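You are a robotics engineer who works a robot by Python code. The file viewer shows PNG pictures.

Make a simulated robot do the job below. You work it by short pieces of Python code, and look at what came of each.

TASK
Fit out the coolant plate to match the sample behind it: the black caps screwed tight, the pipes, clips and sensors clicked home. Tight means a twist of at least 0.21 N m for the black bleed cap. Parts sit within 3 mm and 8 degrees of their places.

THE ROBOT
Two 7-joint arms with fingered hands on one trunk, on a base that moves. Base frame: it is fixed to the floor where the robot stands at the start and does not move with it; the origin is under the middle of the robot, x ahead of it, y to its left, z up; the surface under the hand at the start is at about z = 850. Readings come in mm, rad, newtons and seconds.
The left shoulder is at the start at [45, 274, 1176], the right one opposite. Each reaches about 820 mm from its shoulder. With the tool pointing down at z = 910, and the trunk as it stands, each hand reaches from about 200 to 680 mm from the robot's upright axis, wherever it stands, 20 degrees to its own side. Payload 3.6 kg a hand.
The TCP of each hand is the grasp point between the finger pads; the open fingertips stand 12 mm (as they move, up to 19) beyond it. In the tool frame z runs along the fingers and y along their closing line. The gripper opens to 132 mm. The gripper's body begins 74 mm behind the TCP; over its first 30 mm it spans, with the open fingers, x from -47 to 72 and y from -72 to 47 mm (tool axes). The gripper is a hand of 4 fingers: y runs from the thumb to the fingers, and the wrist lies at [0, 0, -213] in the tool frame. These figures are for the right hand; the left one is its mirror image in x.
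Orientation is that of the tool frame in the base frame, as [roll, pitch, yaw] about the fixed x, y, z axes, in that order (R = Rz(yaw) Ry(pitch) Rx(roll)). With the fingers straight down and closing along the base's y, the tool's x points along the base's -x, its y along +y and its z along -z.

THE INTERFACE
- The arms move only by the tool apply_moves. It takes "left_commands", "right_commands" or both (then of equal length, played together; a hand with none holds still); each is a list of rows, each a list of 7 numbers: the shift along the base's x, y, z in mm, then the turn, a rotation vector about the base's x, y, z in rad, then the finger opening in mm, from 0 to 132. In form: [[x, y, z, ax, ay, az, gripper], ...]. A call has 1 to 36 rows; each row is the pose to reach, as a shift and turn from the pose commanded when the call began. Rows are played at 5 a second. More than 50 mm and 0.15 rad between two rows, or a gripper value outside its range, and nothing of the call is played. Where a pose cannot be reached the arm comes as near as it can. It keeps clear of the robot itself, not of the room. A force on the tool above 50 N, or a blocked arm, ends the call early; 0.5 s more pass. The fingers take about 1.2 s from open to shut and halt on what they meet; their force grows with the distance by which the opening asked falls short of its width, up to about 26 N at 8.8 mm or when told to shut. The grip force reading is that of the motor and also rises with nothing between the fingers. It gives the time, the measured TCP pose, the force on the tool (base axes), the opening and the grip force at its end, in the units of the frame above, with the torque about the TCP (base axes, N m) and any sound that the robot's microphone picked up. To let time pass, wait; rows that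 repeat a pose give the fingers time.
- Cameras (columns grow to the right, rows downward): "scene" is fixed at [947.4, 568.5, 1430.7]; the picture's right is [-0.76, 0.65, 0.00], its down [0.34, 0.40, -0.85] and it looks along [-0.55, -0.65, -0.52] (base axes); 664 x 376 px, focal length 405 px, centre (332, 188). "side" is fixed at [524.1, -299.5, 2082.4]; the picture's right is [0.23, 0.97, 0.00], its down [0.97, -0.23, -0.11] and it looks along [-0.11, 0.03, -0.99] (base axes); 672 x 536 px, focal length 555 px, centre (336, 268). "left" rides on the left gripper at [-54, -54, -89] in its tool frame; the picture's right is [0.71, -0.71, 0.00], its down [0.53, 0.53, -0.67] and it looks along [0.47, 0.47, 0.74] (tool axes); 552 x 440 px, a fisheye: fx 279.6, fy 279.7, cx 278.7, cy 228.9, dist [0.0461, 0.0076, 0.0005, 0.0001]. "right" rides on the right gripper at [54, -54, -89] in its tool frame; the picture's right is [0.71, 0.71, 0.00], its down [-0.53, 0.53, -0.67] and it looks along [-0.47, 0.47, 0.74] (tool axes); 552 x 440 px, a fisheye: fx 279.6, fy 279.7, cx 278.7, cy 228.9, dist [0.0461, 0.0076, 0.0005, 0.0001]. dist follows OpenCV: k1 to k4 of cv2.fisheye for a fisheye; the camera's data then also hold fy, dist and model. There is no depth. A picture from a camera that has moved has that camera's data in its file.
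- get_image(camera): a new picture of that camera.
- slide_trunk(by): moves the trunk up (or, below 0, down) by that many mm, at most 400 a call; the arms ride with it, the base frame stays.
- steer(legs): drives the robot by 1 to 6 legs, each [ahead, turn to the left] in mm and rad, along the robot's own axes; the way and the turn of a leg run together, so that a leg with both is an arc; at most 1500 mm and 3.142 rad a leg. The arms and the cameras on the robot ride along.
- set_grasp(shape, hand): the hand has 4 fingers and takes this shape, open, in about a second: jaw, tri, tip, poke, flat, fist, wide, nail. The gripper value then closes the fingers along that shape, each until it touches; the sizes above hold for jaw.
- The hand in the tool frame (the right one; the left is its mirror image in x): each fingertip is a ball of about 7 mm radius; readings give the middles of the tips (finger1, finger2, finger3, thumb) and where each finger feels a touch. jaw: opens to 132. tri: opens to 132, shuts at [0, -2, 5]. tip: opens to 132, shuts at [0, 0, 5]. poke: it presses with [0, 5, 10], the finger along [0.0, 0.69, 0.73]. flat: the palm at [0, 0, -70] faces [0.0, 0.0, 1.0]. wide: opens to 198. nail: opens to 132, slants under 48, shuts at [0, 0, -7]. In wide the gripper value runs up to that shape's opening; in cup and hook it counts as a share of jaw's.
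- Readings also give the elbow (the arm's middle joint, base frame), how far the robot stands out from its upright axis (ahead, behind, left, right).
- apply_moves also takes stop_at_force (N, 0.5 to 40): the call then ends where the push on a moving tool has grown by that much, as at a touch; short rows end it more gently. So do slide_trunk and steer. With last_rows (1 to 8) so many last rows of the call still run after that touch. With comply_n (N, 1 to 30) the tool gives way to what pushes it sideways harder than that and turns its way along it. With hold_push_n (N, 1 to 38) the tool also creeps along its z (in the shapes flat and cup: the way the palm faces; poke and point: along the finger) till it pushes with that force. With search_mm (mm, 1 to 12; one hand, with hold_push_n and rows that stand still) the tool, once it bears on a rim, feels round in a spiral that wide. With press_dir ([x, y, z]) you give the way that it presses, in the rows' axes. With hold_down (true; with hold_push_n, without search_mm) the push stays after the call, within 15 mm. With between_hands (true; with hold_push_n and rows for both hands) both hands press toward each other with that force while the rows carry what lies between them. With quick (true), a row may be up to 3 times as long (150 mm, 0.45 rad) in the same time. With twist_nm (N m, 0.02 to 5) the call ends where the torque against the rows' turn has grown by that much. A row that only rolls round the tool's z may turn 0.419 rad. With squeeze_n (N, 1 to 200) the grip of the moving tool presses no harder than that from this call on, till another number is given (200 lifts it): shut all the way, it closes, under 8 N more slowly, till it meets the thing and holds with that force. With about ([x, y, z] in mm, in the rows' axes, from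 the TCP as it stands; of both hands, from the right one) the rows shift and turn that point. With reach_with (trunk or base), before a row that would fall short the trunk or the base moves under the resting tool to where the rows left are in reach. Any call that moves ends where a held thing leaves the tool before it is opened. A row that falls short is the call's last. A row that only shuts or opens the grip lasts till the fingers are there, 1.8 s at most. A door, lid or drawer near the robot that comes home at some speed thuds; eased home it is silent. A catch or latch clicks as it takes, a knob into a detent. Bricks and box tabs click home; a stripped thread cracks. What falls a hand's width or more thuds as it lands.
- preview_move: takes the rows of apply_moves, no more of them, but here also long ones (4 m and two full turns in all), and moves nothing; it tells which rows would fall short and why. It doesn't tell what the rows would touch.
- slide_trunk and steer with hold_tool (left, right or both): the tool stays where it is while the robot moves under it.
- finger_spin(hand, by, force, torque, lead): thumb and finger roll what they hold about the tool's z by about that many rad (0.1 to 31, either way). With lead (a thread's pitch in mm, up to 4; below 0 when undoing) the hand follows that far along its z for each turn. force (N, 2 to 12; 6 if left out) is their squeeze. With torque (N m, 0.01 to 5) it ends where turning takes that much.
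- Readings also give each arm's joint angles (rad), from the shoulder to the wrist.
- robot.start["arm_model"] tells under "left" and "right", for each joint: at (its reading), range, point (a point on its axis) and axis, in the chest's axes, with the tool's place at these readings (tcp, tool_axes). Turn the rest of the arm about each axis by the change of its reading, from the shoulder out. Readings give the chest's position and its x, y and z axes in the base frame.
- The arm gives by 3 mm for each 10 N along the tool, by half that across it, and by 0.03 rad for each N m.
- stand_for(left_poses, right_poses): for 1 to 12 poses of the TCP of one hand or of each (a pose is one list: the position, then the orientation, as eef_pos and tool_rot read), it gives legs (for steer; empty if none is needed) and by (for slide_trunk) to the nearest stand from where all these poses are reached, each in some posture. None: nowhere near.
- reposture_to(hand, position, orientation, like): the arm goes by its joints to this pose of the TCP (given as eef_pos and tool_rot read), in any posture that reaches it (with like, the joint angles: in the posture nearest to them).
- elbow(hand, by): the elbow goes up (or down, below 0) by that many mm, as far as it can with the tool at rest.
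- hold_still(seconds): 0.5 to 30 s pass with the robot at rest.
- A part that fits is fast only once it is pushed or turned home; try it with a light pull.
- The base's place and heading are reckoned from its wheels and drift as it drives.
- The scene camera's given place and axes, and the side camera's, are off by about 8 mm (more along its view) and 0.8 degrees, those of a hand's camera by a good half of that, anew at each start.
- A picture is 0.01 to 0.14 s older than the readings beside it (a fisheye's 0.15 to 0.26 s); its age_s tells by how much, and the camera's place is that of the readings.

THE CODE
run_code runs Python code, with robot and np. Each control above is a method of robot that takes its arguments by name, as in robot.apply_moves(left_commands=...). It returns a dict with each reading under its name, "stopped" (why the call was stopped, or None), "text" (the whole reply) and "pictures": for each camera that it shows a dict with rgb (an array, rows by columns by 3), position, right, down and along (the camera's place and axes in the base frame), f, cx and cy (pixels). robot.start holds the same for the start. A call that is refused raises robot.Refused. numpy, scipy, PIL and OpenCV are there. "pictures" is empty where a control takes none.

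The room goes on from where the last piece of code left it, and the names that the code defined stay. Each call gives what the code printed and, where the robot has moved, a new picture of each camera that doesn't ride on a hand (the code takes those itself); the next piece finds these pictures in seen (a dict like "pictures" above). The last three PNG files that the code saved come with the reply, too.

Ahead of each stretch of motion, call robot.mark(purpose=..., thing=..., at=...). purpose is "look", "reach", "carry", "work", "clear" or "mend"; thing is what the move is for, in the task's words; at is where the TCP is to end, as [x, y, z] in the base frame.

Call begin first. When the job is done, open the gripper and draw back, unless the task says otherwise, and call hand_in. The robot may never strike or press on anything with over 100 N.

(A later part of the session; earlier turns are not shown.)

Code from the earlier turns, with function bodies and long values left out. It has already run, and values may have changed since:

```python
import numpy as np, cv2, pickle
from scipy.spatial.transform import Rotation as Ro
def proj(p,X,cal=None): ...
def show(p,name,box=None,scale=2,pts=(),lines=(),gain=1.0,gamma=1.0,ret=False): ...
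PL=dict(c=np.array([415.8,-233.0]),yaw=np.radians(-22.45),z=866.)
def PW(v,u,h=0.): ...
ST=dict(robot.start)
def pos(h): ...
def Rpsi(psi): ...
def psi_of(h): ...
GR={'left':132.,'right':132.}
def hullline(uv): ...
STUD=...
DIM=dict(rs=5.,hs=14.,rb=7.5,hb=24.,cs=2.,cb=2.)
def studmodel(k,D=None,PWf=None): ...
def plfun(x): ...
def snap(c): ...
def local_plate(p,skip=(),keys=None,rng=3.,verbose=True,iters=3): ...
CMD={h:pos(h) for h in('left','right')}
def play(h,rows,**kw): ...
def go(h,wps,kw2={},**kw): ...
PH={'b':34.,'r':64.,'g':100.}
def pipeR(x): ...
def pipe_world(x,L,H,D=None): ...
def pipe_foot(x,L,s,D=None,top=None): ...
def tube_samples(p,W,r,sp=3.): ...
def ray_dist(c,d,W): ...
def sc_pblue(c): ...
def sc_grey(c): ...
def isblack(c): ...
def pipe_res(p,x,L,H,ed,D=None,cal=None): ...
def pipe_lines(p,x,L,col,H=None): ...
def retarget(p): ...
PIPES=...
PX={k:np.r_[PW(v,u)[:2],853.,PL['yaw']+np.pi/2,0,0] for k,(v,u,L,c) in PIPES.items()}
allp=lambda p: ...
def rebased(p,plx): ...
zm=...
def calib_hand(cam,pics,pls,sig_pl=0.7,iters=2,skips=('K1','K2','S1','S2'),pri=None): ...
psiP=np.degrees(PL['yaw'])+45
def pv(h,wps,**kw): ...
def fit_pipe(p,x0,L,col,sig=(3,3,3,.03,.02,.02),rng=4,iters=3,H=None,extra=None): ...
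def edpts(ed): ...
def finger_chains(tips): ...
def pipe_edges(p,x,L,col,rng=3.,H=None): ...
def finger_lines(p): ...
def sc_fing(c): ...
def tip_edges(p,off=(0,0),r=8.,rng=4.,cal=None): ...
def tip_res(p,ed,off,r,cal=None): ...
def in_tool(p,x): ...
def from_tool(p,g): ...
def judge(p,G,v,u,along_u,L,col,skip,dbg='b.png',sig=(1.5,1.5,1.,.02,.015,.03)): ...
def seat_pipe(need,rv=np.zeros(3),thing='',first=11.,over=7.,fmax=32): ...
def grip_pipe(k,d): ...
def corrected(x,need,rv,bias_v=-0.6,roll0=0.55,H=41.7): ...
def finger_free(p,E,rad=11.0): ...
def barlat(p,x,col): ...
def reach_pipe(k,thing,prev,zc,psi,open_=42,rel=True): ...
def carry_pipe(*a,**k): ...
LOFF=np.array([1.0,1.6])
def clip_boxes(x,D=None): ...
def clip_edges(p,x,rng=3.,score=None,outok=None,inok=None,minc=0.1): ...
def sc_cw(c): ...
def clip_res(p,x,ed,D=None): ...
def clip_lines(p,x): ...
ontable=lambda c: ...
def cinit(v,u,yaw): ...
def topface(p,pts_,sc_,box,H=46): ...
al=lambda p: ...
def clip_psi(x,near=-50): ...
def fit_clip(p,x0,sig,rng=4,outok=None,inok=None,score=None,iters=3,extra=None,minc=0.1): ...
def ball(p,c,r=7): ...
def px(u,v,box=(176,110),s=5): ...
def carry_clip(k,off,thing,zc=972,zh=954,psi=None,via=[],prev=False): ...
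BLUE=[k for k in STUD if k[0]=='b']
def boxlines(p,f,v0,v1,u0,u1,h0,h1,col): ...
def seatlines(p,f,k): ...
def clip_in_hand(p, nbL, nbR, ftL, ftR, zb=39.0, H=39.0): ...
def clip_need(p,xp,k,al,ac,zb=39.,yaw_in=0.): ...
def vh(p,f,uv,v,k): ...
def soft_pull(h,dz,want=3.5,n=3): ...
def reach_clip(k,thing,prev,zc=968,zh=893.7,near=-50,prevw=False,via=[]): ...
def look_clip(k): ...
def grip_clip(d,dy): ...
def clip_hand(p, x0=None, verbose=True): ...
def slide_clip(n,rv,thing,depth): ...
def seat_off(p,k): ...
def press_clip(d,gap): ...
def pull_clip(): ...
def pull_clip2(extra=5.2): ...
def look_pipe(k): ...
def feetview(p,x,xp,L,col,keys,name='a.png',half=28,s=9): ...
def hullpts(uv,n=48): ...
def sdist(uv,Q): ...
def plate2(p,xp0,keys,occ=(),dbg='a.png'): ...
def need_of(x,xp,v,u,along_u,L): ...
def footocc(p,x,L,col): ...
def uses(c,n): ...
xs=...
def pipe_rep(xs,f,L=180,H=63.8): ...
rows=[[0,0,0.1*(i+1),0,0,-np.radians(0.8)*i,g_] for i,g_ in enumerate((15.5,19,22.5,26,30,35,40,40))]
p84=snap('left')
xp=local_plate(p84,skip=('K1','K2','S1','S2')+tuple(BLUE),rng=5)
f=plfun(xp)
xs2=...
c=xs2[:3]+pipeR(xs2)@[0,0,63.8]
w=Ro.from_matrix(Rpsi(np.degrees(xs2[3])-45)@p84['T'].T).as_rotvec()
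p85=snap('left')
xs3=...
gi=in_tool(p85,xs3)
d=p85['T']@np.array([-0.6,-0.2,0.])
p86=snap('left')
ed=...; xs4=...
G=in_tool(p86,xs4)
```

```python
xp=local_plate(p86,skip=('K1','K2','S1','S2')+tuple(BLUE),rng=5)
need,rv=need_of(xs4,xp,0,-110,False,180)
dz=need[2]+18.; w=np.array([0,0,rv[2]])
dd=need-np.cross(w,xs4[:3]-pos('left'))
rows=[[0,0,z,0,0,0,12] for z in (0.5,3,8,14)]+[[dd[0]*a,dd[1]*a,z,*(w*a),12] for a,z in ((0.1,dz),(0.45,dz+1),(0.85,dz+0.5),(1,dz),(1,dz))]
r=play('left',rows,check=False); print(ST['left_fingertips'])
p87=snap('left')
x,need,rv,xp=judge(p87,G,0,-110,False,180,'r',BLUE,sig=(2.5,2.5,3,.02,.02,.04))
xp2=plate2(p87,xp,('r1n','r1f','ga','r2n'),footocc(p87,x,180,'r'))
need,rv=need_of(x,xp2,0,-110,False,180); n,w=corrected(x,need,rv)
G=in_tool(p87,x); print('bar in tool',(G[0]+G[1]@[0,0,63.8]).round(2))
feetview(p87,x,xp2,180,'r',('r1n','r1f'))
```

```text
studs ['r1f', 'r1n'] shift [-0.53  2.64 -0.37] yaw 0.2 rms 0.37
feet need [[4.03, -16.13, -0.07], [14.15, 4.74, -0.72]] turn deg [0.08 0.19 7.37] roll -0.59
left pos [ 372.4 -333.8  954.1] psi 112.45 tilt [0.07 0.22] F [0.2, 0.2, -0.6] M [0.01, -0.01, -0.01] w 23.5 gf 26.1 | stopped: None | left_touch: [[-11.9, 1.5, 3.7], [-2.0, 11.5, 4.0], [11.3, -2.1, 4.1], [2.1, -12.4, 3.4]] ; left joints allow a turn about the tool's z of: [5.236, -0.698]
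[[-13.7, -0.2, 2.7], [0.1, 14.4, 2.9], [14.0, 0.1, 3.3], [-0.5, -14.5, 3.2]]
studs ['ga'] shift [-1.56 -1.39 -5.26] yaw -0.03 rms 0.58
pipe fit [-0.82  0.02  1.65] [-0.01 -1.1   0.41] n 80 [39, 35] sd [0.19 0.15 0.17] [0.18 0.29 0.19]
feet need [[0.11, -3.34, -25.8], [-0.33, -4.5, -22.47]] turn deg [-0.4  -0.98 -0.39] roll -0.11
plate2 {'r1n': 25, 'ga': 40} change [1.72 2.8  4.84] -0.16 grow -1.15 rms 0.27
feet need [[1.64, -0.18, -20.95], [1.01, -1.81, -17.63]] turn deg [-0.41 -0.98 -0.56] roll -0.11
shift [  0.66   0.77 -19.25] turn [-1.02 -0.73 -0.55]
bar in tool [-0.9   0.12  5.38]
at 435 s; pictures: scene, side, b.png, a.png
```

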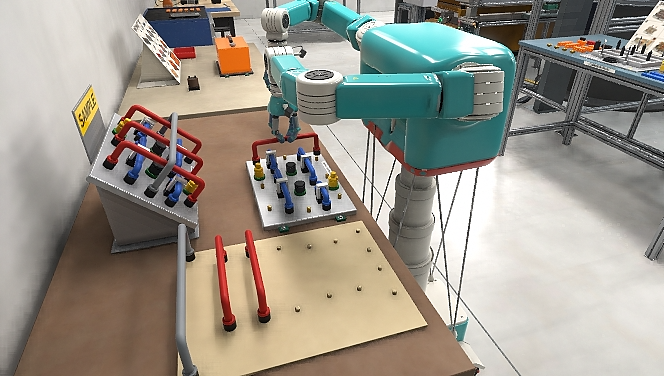

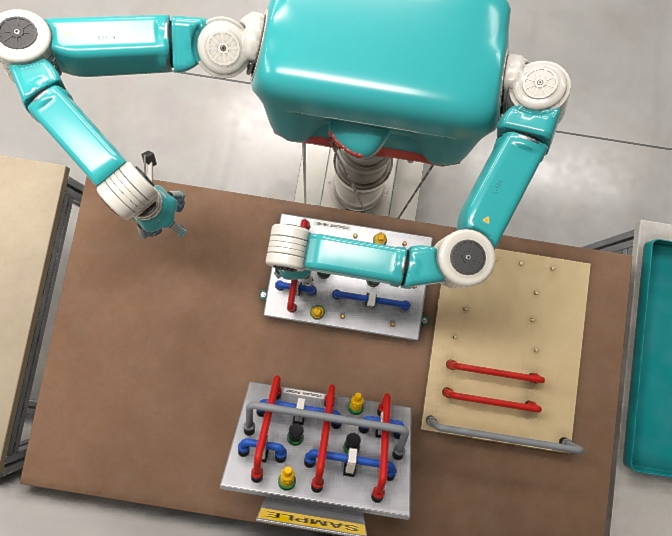

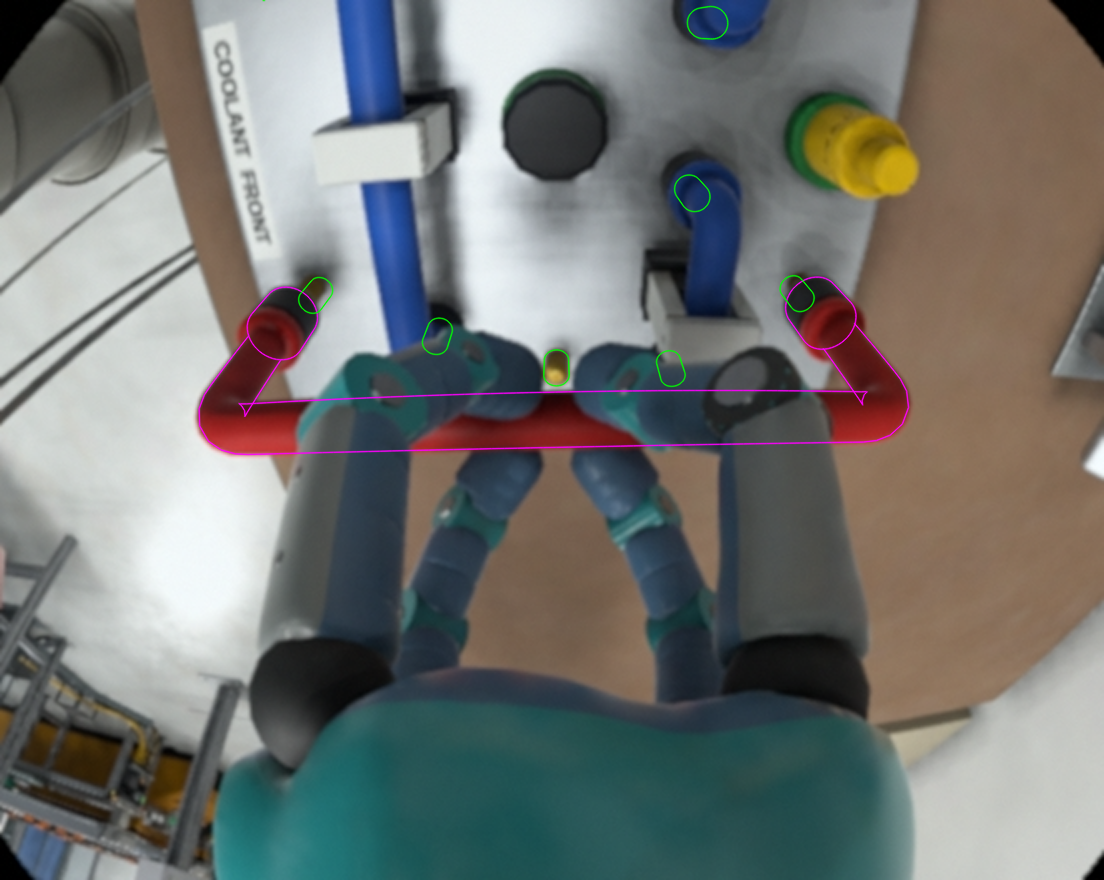

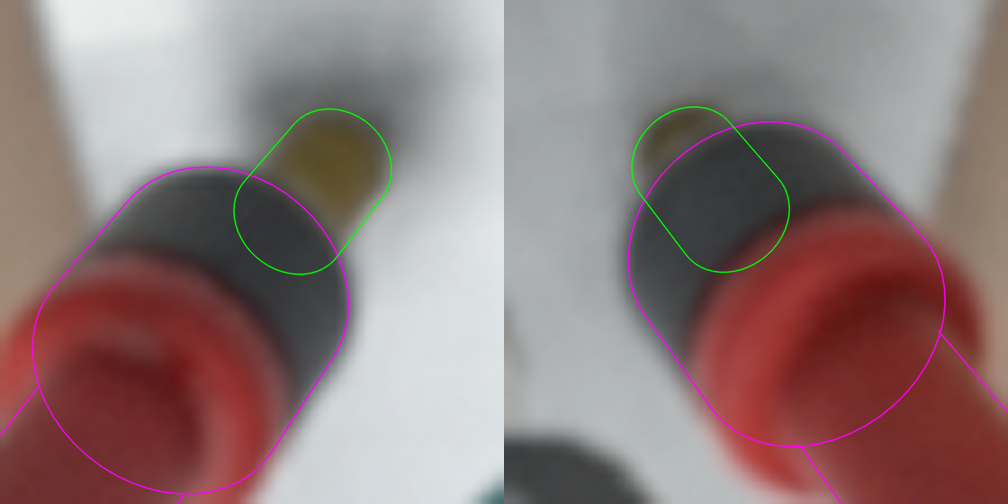

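```python
n,w=corrected(x,need,rv,bias_v=-0.3,roll0=-0.4)
r=seat_pipe(n,w,'first red pipe')
print(r.get('heard'),ST['left_fingertips'])
p88=snap('left')
xx,ed=fit_pipe(p88,from_tool(p88,G),180,'r',sig=(2.5,2.5,3,.02,.02,.04))
g_=in_tool(p88,xx); print('bar in tool',(g_[0]+g_[1]@[0,0,63.8]).round(2)); pipe_rep(xx,plfun(xp2))
show(p88,'a.png',scale=2,lines=pipe_lines(p88,xx,180,'r'))
```

```text
shift [  0.11  -0.57 -19.26] turn [-0.14 -1.09 -0.56]
left pos [ 372.9 -333.7  941.2] psi 111.88 tilt [1.14 0.02] F [-0.1, -0.3, -0.5] M [0.0, -0.05, -0.02] w 23.4 gf 25.8 | stopped: None | left_touch: [[-12.1, 1.9, 4.4], [-1.8, 12.0, 4.6], [12.3, -2.1, 4.1], [2.1, -11.6, 3.5]] ; left joints allow a turn about the tool's z of: [5.236, -0.698]
left pos [ 372.9 -334.   934. ] psi 111.88 tilt [ 1.29 -0.04] F [0.6, 4.1, 11.7] M [0.03, 0.01, 0.04] w 23.7 gf 26.3 | stopped: None | left_touch: [[-12.0, 2.6, 3.7], [-2.0, 11.5, 3.9], [12.0, -1.6, 3.9], [1.9, -12.5, 4.1]] ; left joints allow a turn about the tool's z of: [5.236, -0.698] ; heard: snap
home expected 934.8 now 934.0
snap [[-13.7, -0.2, 2.7], [0.1, 14.4, 2.9], [14.0, 0.1, 3.3], [-0.5, -14.5, 3.2]]
pipe fit [-0.06  0.3   0.6 ] [-0.15 -0.41 -0.31] n 76 [44, 43] sd [0.19 0.16 0.18] [0.18 0.29 0.19]
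bar in tool [-0.63 -0.04  4.78]
foot v,u,h -90.1 -108.5 0.2  top -89.8 -109.2 64.0
foot v,u,h 89.9 -109.6 -0.6  top 90.2 -110.3 63.2
at 438 s; pictures: scene, side, a.png
```

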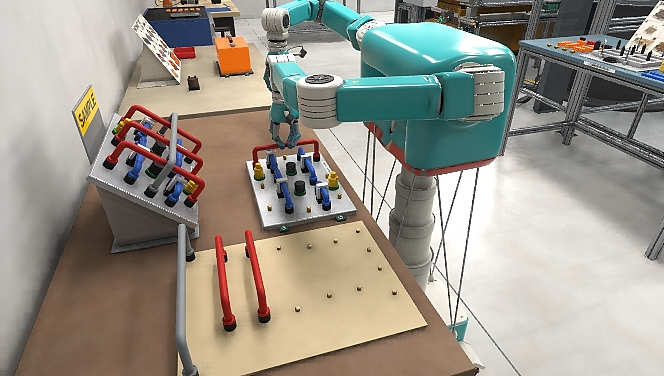

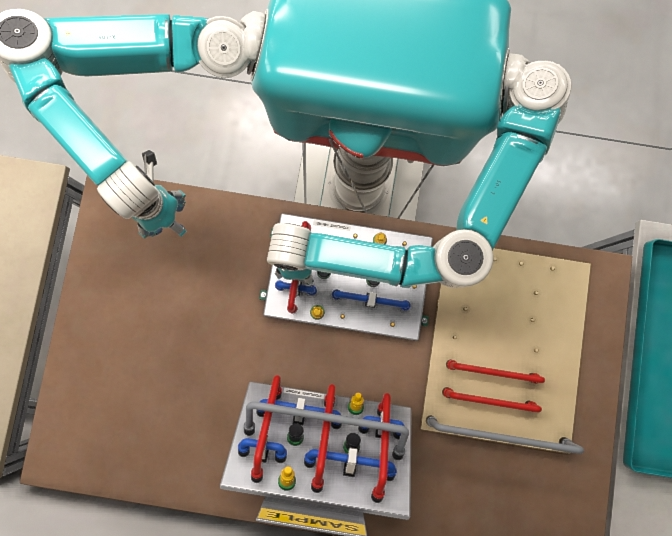

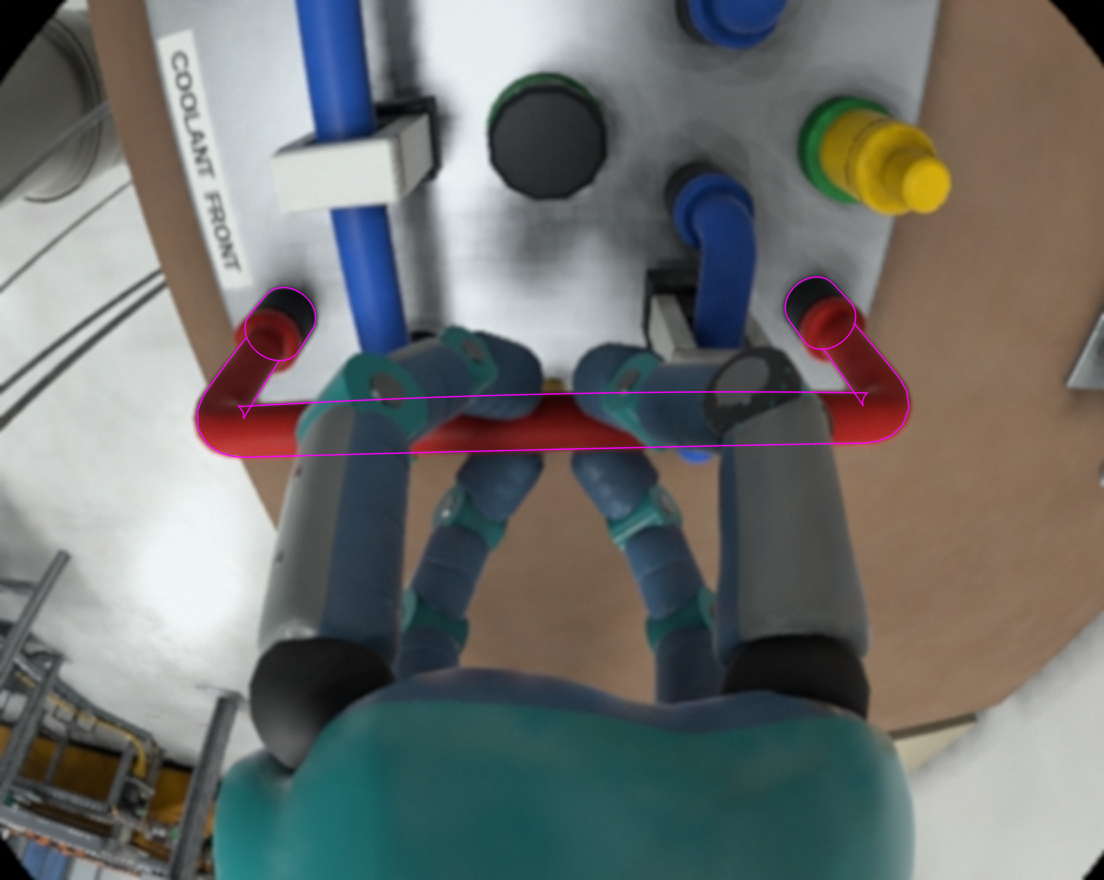

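```python
def pull_pipe(extra=3.6):
    F=np.array(ST['left_contact_force']); dz=F[2]*0.36+extra; d=F[:2]*0.12
    r=play('left',[[d[0]*a,d[1]*a,dz*a,0,0,0,12] for a in (0.35,0.7,0.92,1,1,1)],check=False); print('pull',r.get('left_mean force'),'heard',r.get('heard')); return r
r=pull_pipe()
```

```text
left pos [ 372.1 -334.2  934.9] psi 111.88 tilt [1.12 0.08] F [0.8, 3.0, 0.0] M [0.03, -0.02, -0.03] w 23.6 gf 25.8 | stopped: None | left_touch: [[-11.4, 2.2, 4.6], [-2.0, 11.6, 4.2], [12.3, -2.3, 4.0], [1.8, -12.5, 4.1]] ; left joints allow a turn about the tool's z of: [5.236, -0.698]
pull [1.56, 1.91, 0.33] heard None
at 440 s; pictures: scene, side
```

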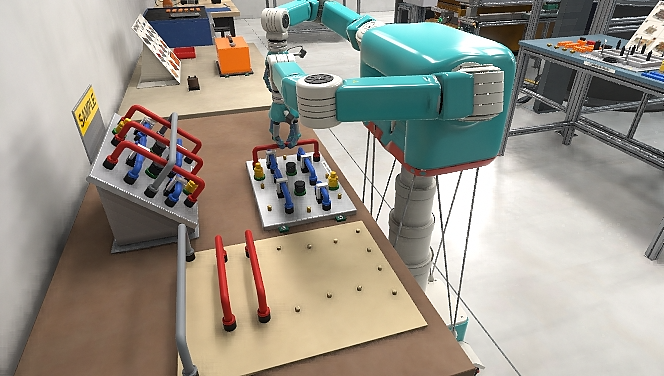

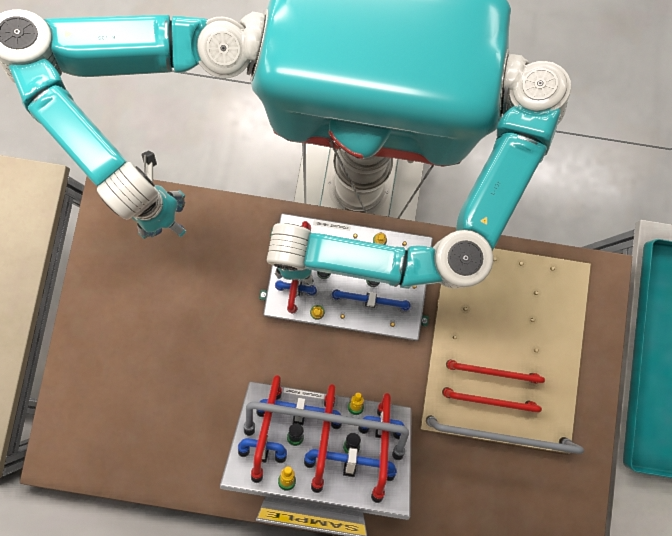

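```python
print((CMD['left']-pos('left')).round(2))
r=play('left',[[0,0,z,0,0,0,12] for z in (0.9,1.8,1.8,1.8)],check=False); print('pull',r.get('left_mean force'),'heard',r.get('heard'),(CMD['left']-pos('left')).round(2))
```

```text
[0.49 0.19 1.08]
left pos [ 372.2 -334.1  935.4] psi 111.88 tilt [1.12 0.08] F [0.2, 0.3, -5.7] M [0.0, -0.02, -0.01] w 23.4 gf 26.5 | stopped: None | left_touch: [[-12.3, 2.4, 4.0], [-2.3, 12.2, 3.9], [12.3, -1.4, 3.4], [1.5, -11.8, 4.1]] ; left joints allow a turn about the tool's z of: [5.236, -0.698]
pull [0.56, -0.18, -5.4] heard None [0.27 0.05 2.18]
at 441 s; pictures: scene, side
```

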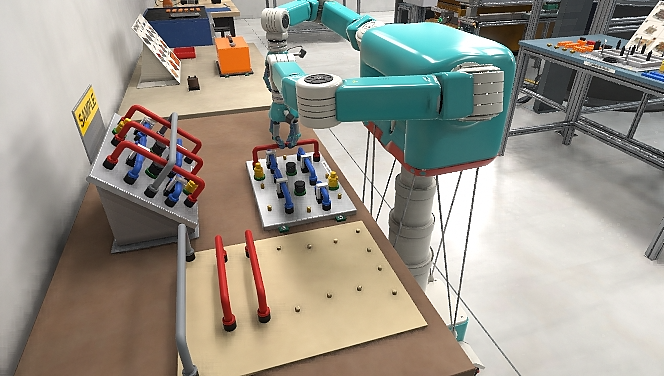

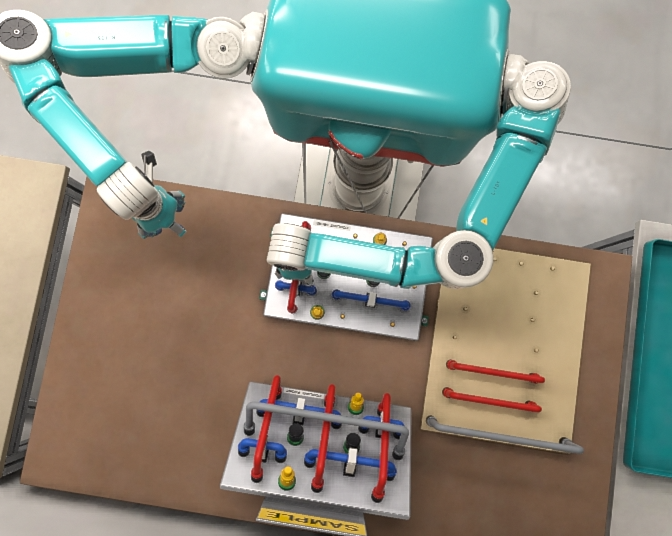

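```python
def release_pipe(thing,zc):
    robot.mark(purpose='clear',thing=thing,at=list(np.r_[pos('left')[:2],zc]))
    r=play('left',[[0,0,-2.2,0,0,0,12],[0,0,-2.2,0,0,0,38]],check=False); print('heard:',r.get('heard')); return r
def look_pipe2(k,hg=5.6):
    L,col=PIPES[k][2:]; q=snap('left'); x=PX[k]+np.r_[LOFF,-0.5,0,0,0]
    for rg in (6,4): x,ed=fit_pipe(q,x,L,col,sig=(3,3,1.5,.02,.004,.02),rng=rg)
    c=x[:3]+pipeR(x)@[0,0,PH[col]]; show(q,'c.png',scale=2,lines=pipe_lines(q,x,L,col),pts=edpts(ed))
    d=c+[0,0,hg]-q['tcp']; dn=zm+PH[col]+hg-0.5*(pos('left')[2]+CMD['left'][2]); dy=np.degrees(x[3])+(psiP-np.degrees(PL['yaw'])-90)-psi_of('left')
    print('to grasp',d.round(2),'dz by readings',round(dn,2),'yaw',round(dy,2),'cmd-pos',(CMD['left']-pos('left')).round(2)); return q,x,d,dn,dy
def goto_pipe(k,thing,zc=978,hg=5.6,open_=42,via=[]):
    X=PX[k][:2]+LOFF; z=zm+PH[PIPES[k][3]]+hg; p0=pos('left')
    robot.mark(purpose='reach',thing=thing,at=[*X,z])
    return go('left',[[p0[0],p0[1],zc]]+via+[[*X,zc],[*X,z+2]],psi=psiP,grip=open_,turn=(0.15,0.8),gspan=(0.2,0.5),step=45,astep=0.145)
r=release_pipe('first red pipe',978)
if not r.get('heard'):
    r=goto_pipe('rB','second red pipe')
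    q,x,d,dn,dy=look_pipe2('rB')
```

```text
left pos [ 373.3 -334.9  934.8] psi 111.88 tilt [1.12 0.08] F [-0.1, -0.3, 0.0] M [-0.01, 0.01, -0.01] w 38.1 gf 0.0 | stopped: None | left joints allow a turn about the tool's z of: [5.236, -0.698]
heard: None
left pos [686.9  23.1 928.4] psi 22.55 tilt [0.04 0.05] F [0.3, -0.2, 0.0] M [0.01, 0.05, -0.01] w 41.2 gf 0.0 | stopped: None | left joints allow a turn about the tool's z of: [2.793, -3.142]
pipe fit [-0.32  1.51 -1.04] [ 0.1   0.04 -0.67] n 101 [31, 29] sd [0.15 0.16 0.19] [0.12 0.2  0.17]
pipe fit [ 0.01  0.02 -0.02] [ 0.02  0.04 -0.02] n 100 [31, 29] sd [0.15 0.16 0.19] [0.12 0.2  0.17]
to grasp [-0.68  1.41 -3.31] dz by readings -1.84 yaw 0.28 cmd-pos [ 0.21 -0.34  0.17]
at 447 s; pictures: scene, side, c.png
```

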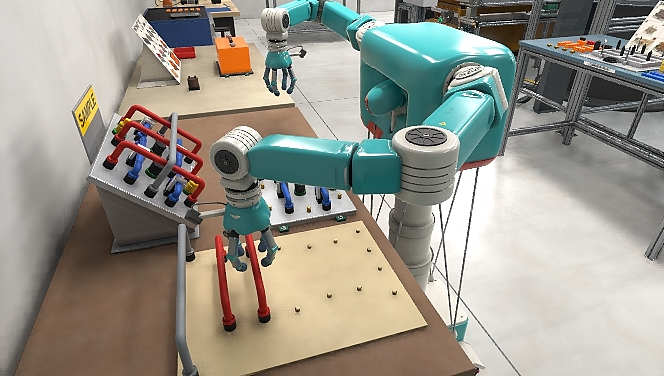

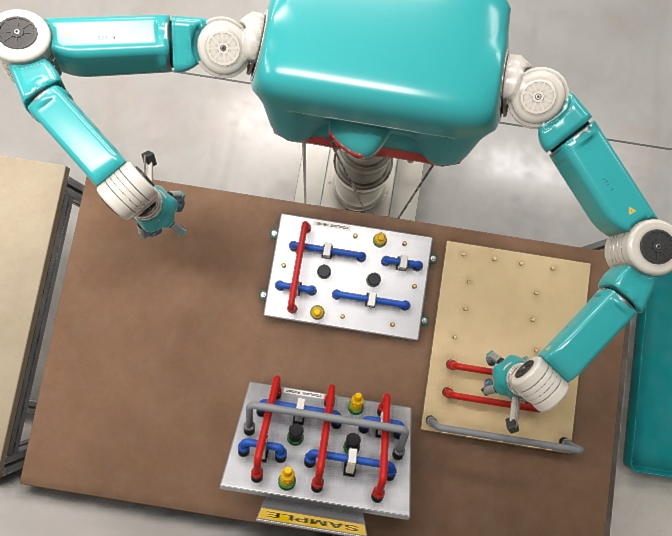

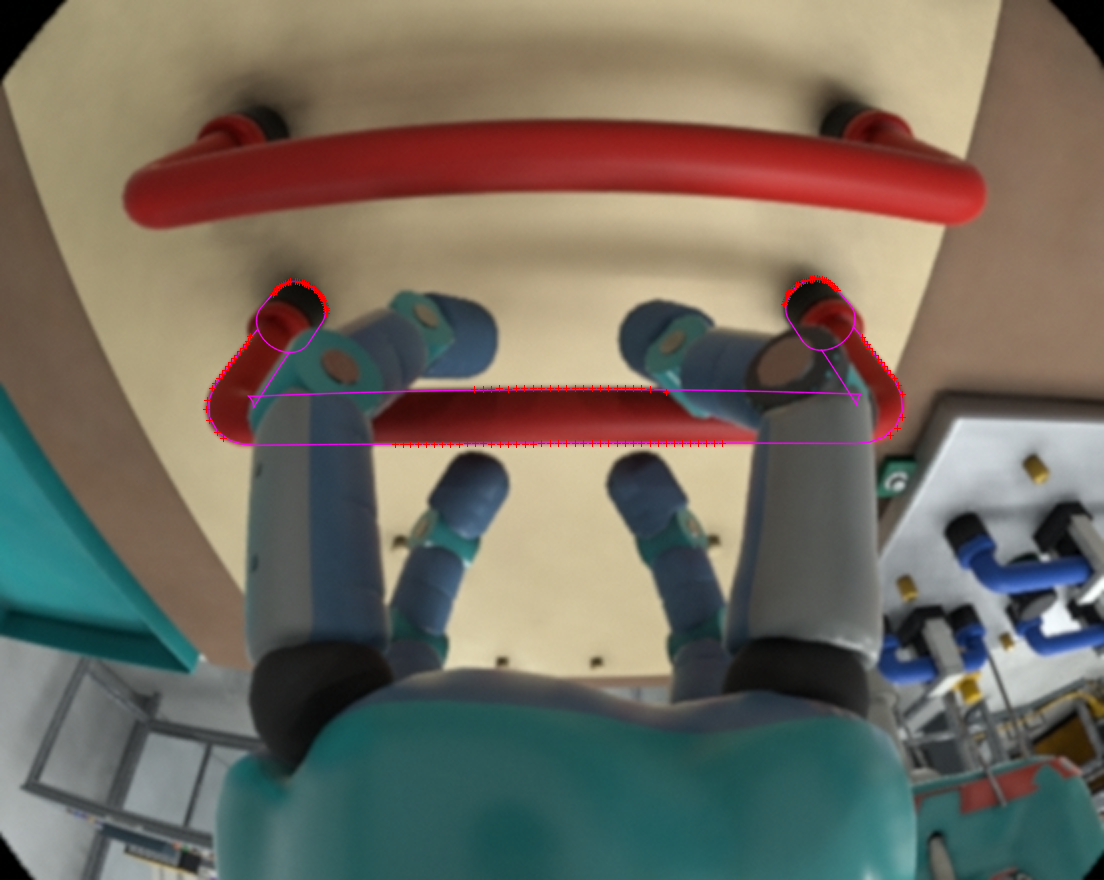

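```python
def grip_pipe2(k,x,d,dy=0.):
    g=GR['left']; L,col=PIPES[k][2:]; w=np.radians(dy)
    r=play('left',[[*d,0,0,w,g],[*d,0,0,w,12]],check=False); print(ST['left_fingertips'])
    q=snap('left'); x=x+[0,0,1.5,0,0,0]
    for rg in (6,4): x,ed=fit_pipe(q,x,L,col,sig=(3,3,2.,.02,.02,.03),rng=rg)
    show(q,'a.png',scale=2,lines=pipe_lines(q,x,L,col),pts=edpts(ed))
    G=in_tool(q,x); print('bar in tool',(G[0]+G[1]@[0,0,PH[col]]).round(2),'pitch,roll',np.degrees(x[4:]).round(2)); return q,G
q,G=grip_pipe2('rB',x,np.r_[d[:2],-2.1])
```

```text
left pos [687.1  24.2 925.9] psi 22.55 tilt [0.04 0.05] F [-0.3, -0.5, -0.1] M [0.0, -0.03, 0.0] w 19.4 gf 22.9 | stopped: None | left_touch: [[-12.7, 3.2, 4.5], [-3.4, 13.3, 3.3], [11.9, -2.1, 4.3], [2.3, -12.2, 5.5]] ; left joints allow a turn about the tool's z of: [2.793, -3.142]
[[-14.0, -0.5, 4.2], [-0.2, 15.8, 4.1], [14.6, 1.1, 5.1], [0.2, -14.4, 4.0]]
pipe fit [ 1.09 -0.67 -0.56] [-0.05 -0.14 -0.2 ] n 83 [38, 40] sd [0.15 0.19 0.17] [0.19 0.3  0.2 ]
pipe fit [0.01 0.01 0.02] [0.03 0.06 0.  ] n 84 [38, 40] sd [0.15 0.19 0.17] [0.19 0.3  0.2 ]
bar in tool [ 0.15 -0.3   5.45] pitch,roll [ 0.   -0.89]
at 448 s; pictures: scene, side, a.png
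```

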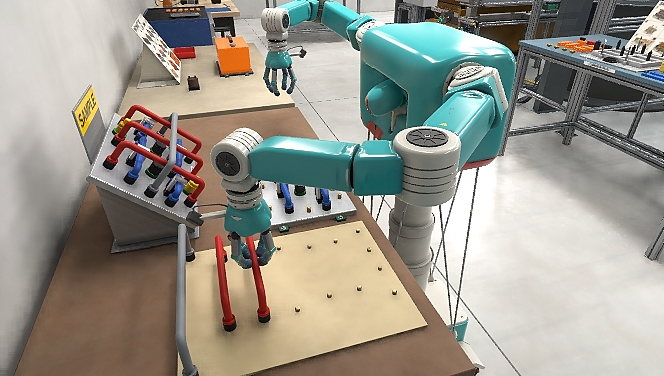

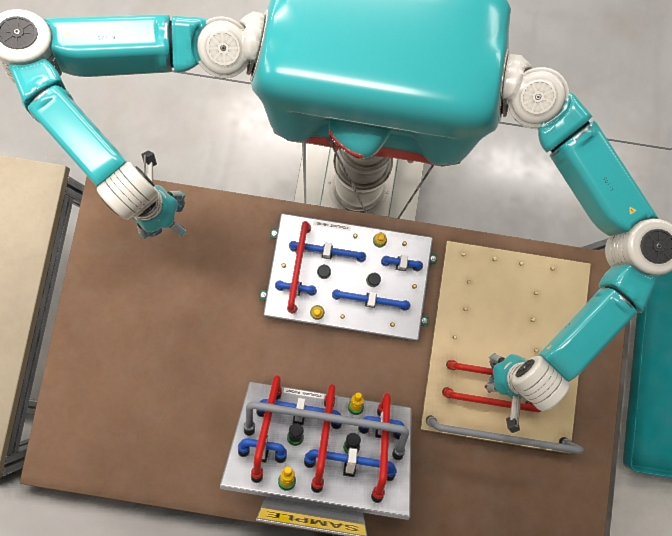

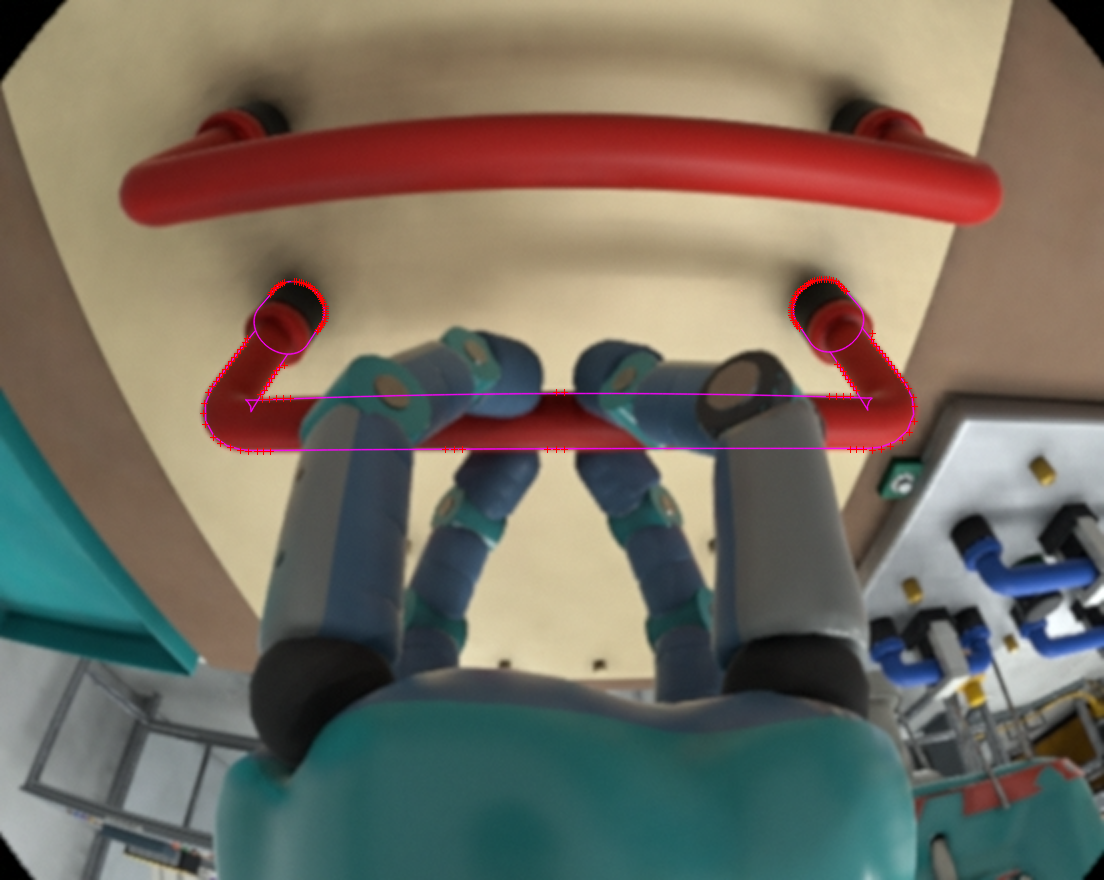

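```python
def judge2(p,G,v,u,along_u,L,col,keys,done,roll0=-0.4):
    xp=np.array([PL['c'][0],PL['c'][1],PL['yaw'],866.07]) if 'c' in PL else None
    x=from_tool(p,G)
    for rg in (6,4): x,ed=fit_pipe(p,x,L,col,sig=(2.5,2.5,3,.02,.02,.04),rng=rg)
    xp=plate2(p,xp+[*XPOFF,0,0],[k for k in STUD if k[0] in 'rg' and k not in done and invis(p,k)],footocc(p,x,L,col))
    need,rv=need_of(x,xp,v,u,along_u,L); n,w=corrected(x,need,rv,bias_v=-0.3,roll0=roll0)
    G=in_tool(p,x); print('bar in tool',(G[0]+G[1]@[0,0,PH[col]]).round(2))
    feetview(p,x,xp,L,col,keys); f=plfun(xp)
    show(p,'b.png',scale=2,lines=pipe_lines(p,x,L,col)+[(hullline(proj(p,studmodel(k,DIM,f))),(0,255,0)) for k in STUD if k[0] in 'rg'])
    return x,xp,G,n,w
def invis(p,k):
    c=proj(p,PW(*STUD[k],6)[None])[0]; return 15<c[0]<537 and 10<c[1]<330
XPOFF=np.array([0.2,1.9]); print(PL)
r=carry_pipe(G,0,0,False,180,'r',1012,psi=psiP+90,thing='second red pipe')
p89=snap('left')
x,xp,G,n,w=judge2(p89,G,0,0,False,180,'r',('r2n','r2f'),('r1n','r1f'))
```

```text
{'c': array([ 414.25615447, -233.25697275]), 'yaw': np.float64(-0.3902955884873141), 'z': np.float64(866.0658082546253)}
left pos [ 412.6 -233.   955. ] psi 112.22 tilt [ 0.18 -0.36] F [0.0, -0.6, -0.5] M [-0.02, 0.0, 0.0] w 20.0 gf 24.1 | stopped: None | left_touch: [[-12.2, 1.7, 3.8], [-2.1, 13.8, 3.6], [13.6, -1.9, 5.1], [2.1, -11.4, 3.9]] ; left joints allow a turn about the tool's z of: [5.411, -0.524]
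pipe fit [ 0.65 -0.12  0.15] [-0.19  0.03  0.07] n 75 [37, 39] sd [0.19 0.15 0.17] [0.18 0.28 0.2 ]
pipe fit [ 0.04 -0.03  0.  ] [-0.05 -0.08  0.01] n 75 [37, 40] sd [0.19 0.15 0.17] [0.18 0.28 0.2 ]
plate2 {'ga': 46, 'r2f': 24, 'r2n': 19} change [-0.76  0.29  0.73] -0.13 grow -0.9 rms 0.33
feet need [[-0.77, 1.27, -18.63], [-0.43, 2.08, -19.64]] turn deg [0.12 0.3  0.28] roll -0.54
shift [ -0.06   1.95 -19.12] turn [-0.    0.35  0.28]
bar in tool [ 0.53 -0.99  5.3 ]
at 452 s; pictures: scene, side, a.png, b.png
```

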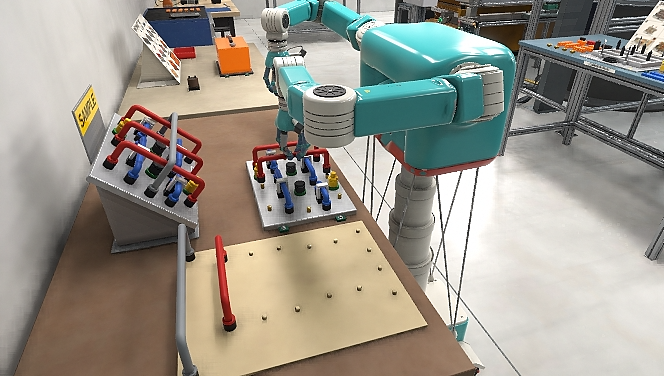

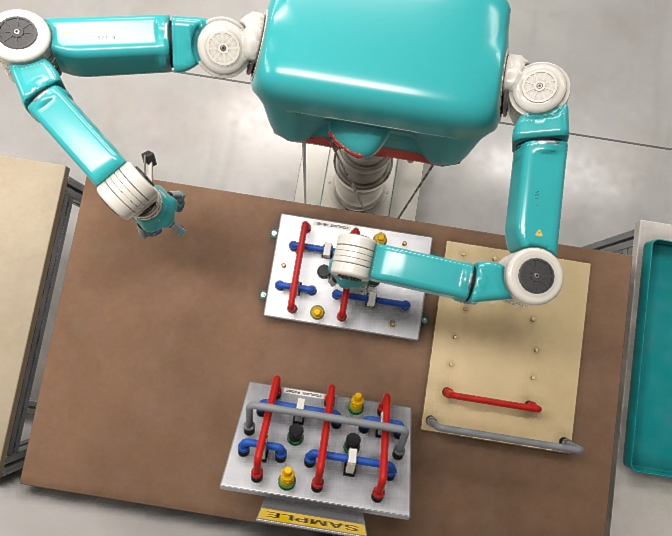

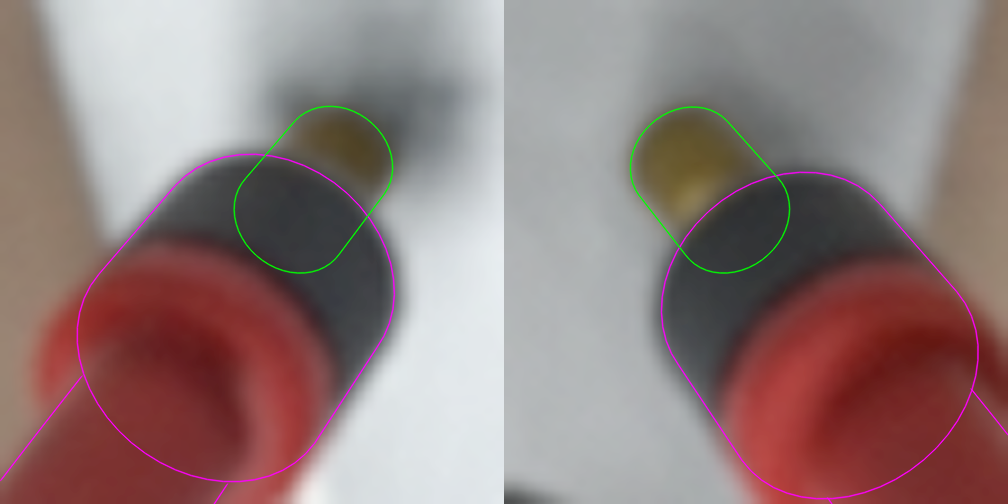

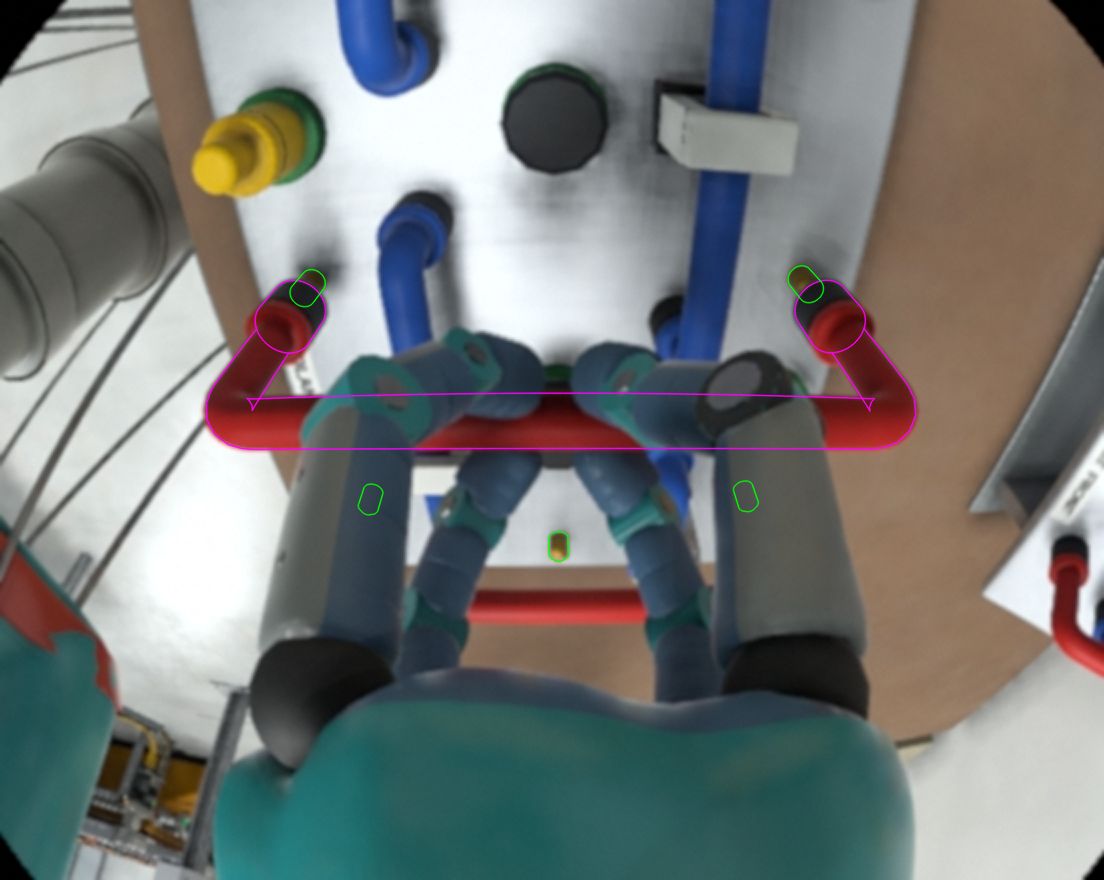

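```python
def seat_and_pull(n,w,thing,G,xp,L,col):
    r=seat_pipe(n,w,thing)
    q=snap('left'); xx,ed=fit_pipe(q,from_tool(q,G),L,col,sig=(2.5,2.5,3,.02,.02,.04))
    g_=in_tool(q,xx); print('bar in tool',(g_[0]+g_[1]@[0,0,PH[col]]).round(2)); pipe_rep(xx,plfun(xp),L,PH[col])
    show(q,'a.png',scale=2,lines=pipe_lines(q,xx,L,col))
    if r.get('heard')=='snap':
        r=pull_pipe(4.6)
        if not r.get('heard') and r['left_mean force'][2]>-2.3:
            s=min(1.6,(3.8+r['left_mean force'][2])*0.35)
            r=play('left',[[0,0,z,0,0,0,12] for z in (s/2,s,s,s)],check=False); print('pull',r.get('left_mean force'),'heard',r.get('heard'))
    return r
r=seat_and_pull(n,w,'second red pipe',G,xp,180,'r')
```

```text
left pos [ 414.5 -231.9  942.5] psi 112.68 tilt [-0.23  0.15] F [-0.1, -0.4, -0.6] M [0.03, 0.03, -0.02] w 20.0 gf 23.8 | stopped: None | left_touch: [[-12.0, 2.0, 4.3], [-1.4, 13.9, 3.7], [13.2, -2.4, 5.2], [2.4, -11.9, 3.8]] ; left joints allow a turn about the tool's z of: [5.411, -0.524]
left pos [ 414.5 -232.   934.3] psi 112.73 tilt [-0.11 -0.11] F [0.6, 1.4, 12.6] M [-0.01, -0.03, 0.01] w 20.2 gf 24.3 | stopped: None | left_touch: [[-11.8, 1.8, 4.0], [-1.0, 12.9, 4.7], [12.9, -1.4, 3.9], [1.9, -12.0, 4.5]] ; left joints allow a turn about the tool's z of: [5.411, -0.524] ; heard: snap
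home expected 935.9 now 934.3
pipe fit [-0.19 -0.27  0.7 ] [-0.08 -0.18  0.14] n 73 [43, 43] sd [0.19 0.16 0.17] [0.18 0.29 0.2 ]
bar in tool [ 0.74 -0.95  4.6 ]
foot v,u,h -88.0 0.1 -0.5  top -87.7 -0.5 63.3
foot v,u,h 92.0 0.2 -1.2  top 92.3 -0.4 62.5
left pos [ 413.6 -232.   936.4] psi 112.74 tilt [-0.32  0.24] F [-1.9, 1.0, -6.2] M [0.0, 0.03, -0.03] w 20.1 gf 24.6 | stopped: None | left_touch: [[-12.4, 2.1, 5.4], [-1.7, 12.6, 4.1], [11.6, -2.4, 4.9], [2.6, -12.9, 4.8]] ; left joints allow a turn about the tool's z of: [5.411, -0.524]
pull [-2.35, 0.8, -5.44] heard None
at 457 s; pictures: scene, side, a.png
```

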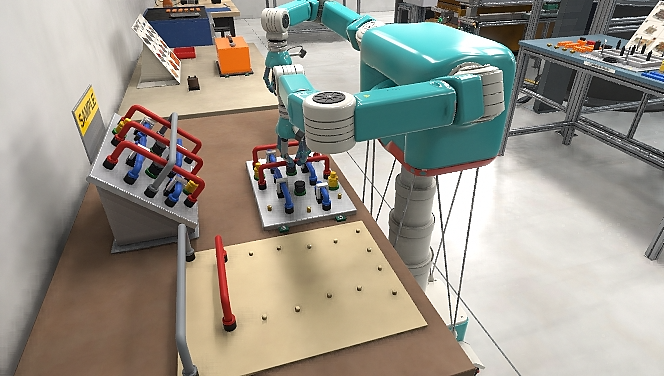

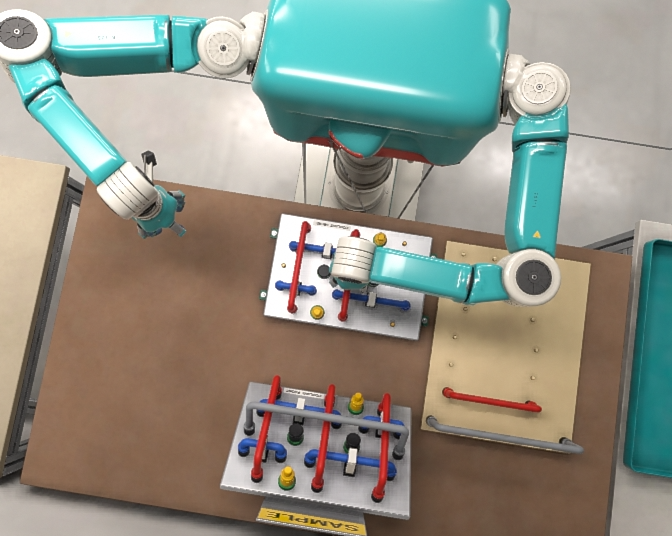

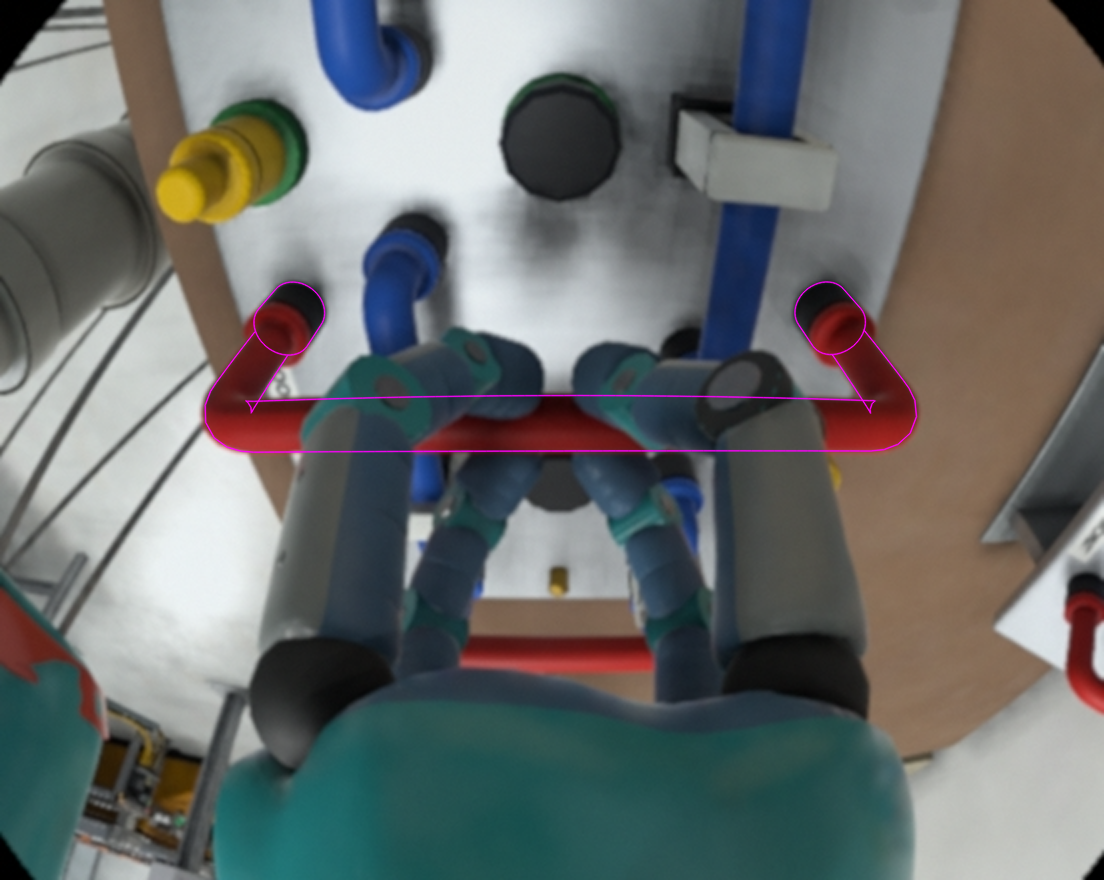

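```python
X=PX['rC'][:2]+LOFF; p0=pos('left')
t=pv('left',[[p0[0],p0[1],985],[*X,985],[*X,926]],psi=psiP,turn=(0.15,0.8),step=45,astep=0.145); print(t)
if t.startswith('every'):
    r=release_pipe('second red pipe',985)
    if not r.get('heard'):
        r=goto_pipe('rC','third red pipe',zc=985,open_=38)
        q,x,d,dn,dy=look_pipe2('rC')
```

```text
every row is in reach
left pos [ 412.7 -231.9  935.7] psi 112.74 tilt [-0.28  0.13] F [0.5, 0.2, -0.2] M [0.0, 0.02, 0.01] w 37.4 gf 0.0 | stopped: None | left joints allow a turn about the tool's z of: [5.411, -0.524]
heard: None
left pos [ 7.437e+02 -3.000e-01  9.274e+02] psi 22.49 tilt [-0.15  0.22] F [-0.7, 0.7, 0.5] M [0.01, -0.03, 0.0] w 37.4 gf 0.2 | stopped: None | left joints allow a turn about the tool's z of: [2.618, -3.316]
pipe fit [ 0.66  0.47 -1.67] [-0.06  0.02 -0.62] n 99 [32, 32] sd [0.15 0.16 0.18] [0.12 0.19 0.17]
pipe fit [-0.    0.   -0.02] [ 0.    0.01 -0.02] n 99 [32, 33] sd [0.15 0.16 0.18] [0.12 0.19 0.17]
to grasp [-1.04  1.08 -2.95] dz by readings -1.19 yaw 0.12 cmd-pos [-0.74  0.22  0.87]
at 463 s; pictures: scene, side, c.png
```

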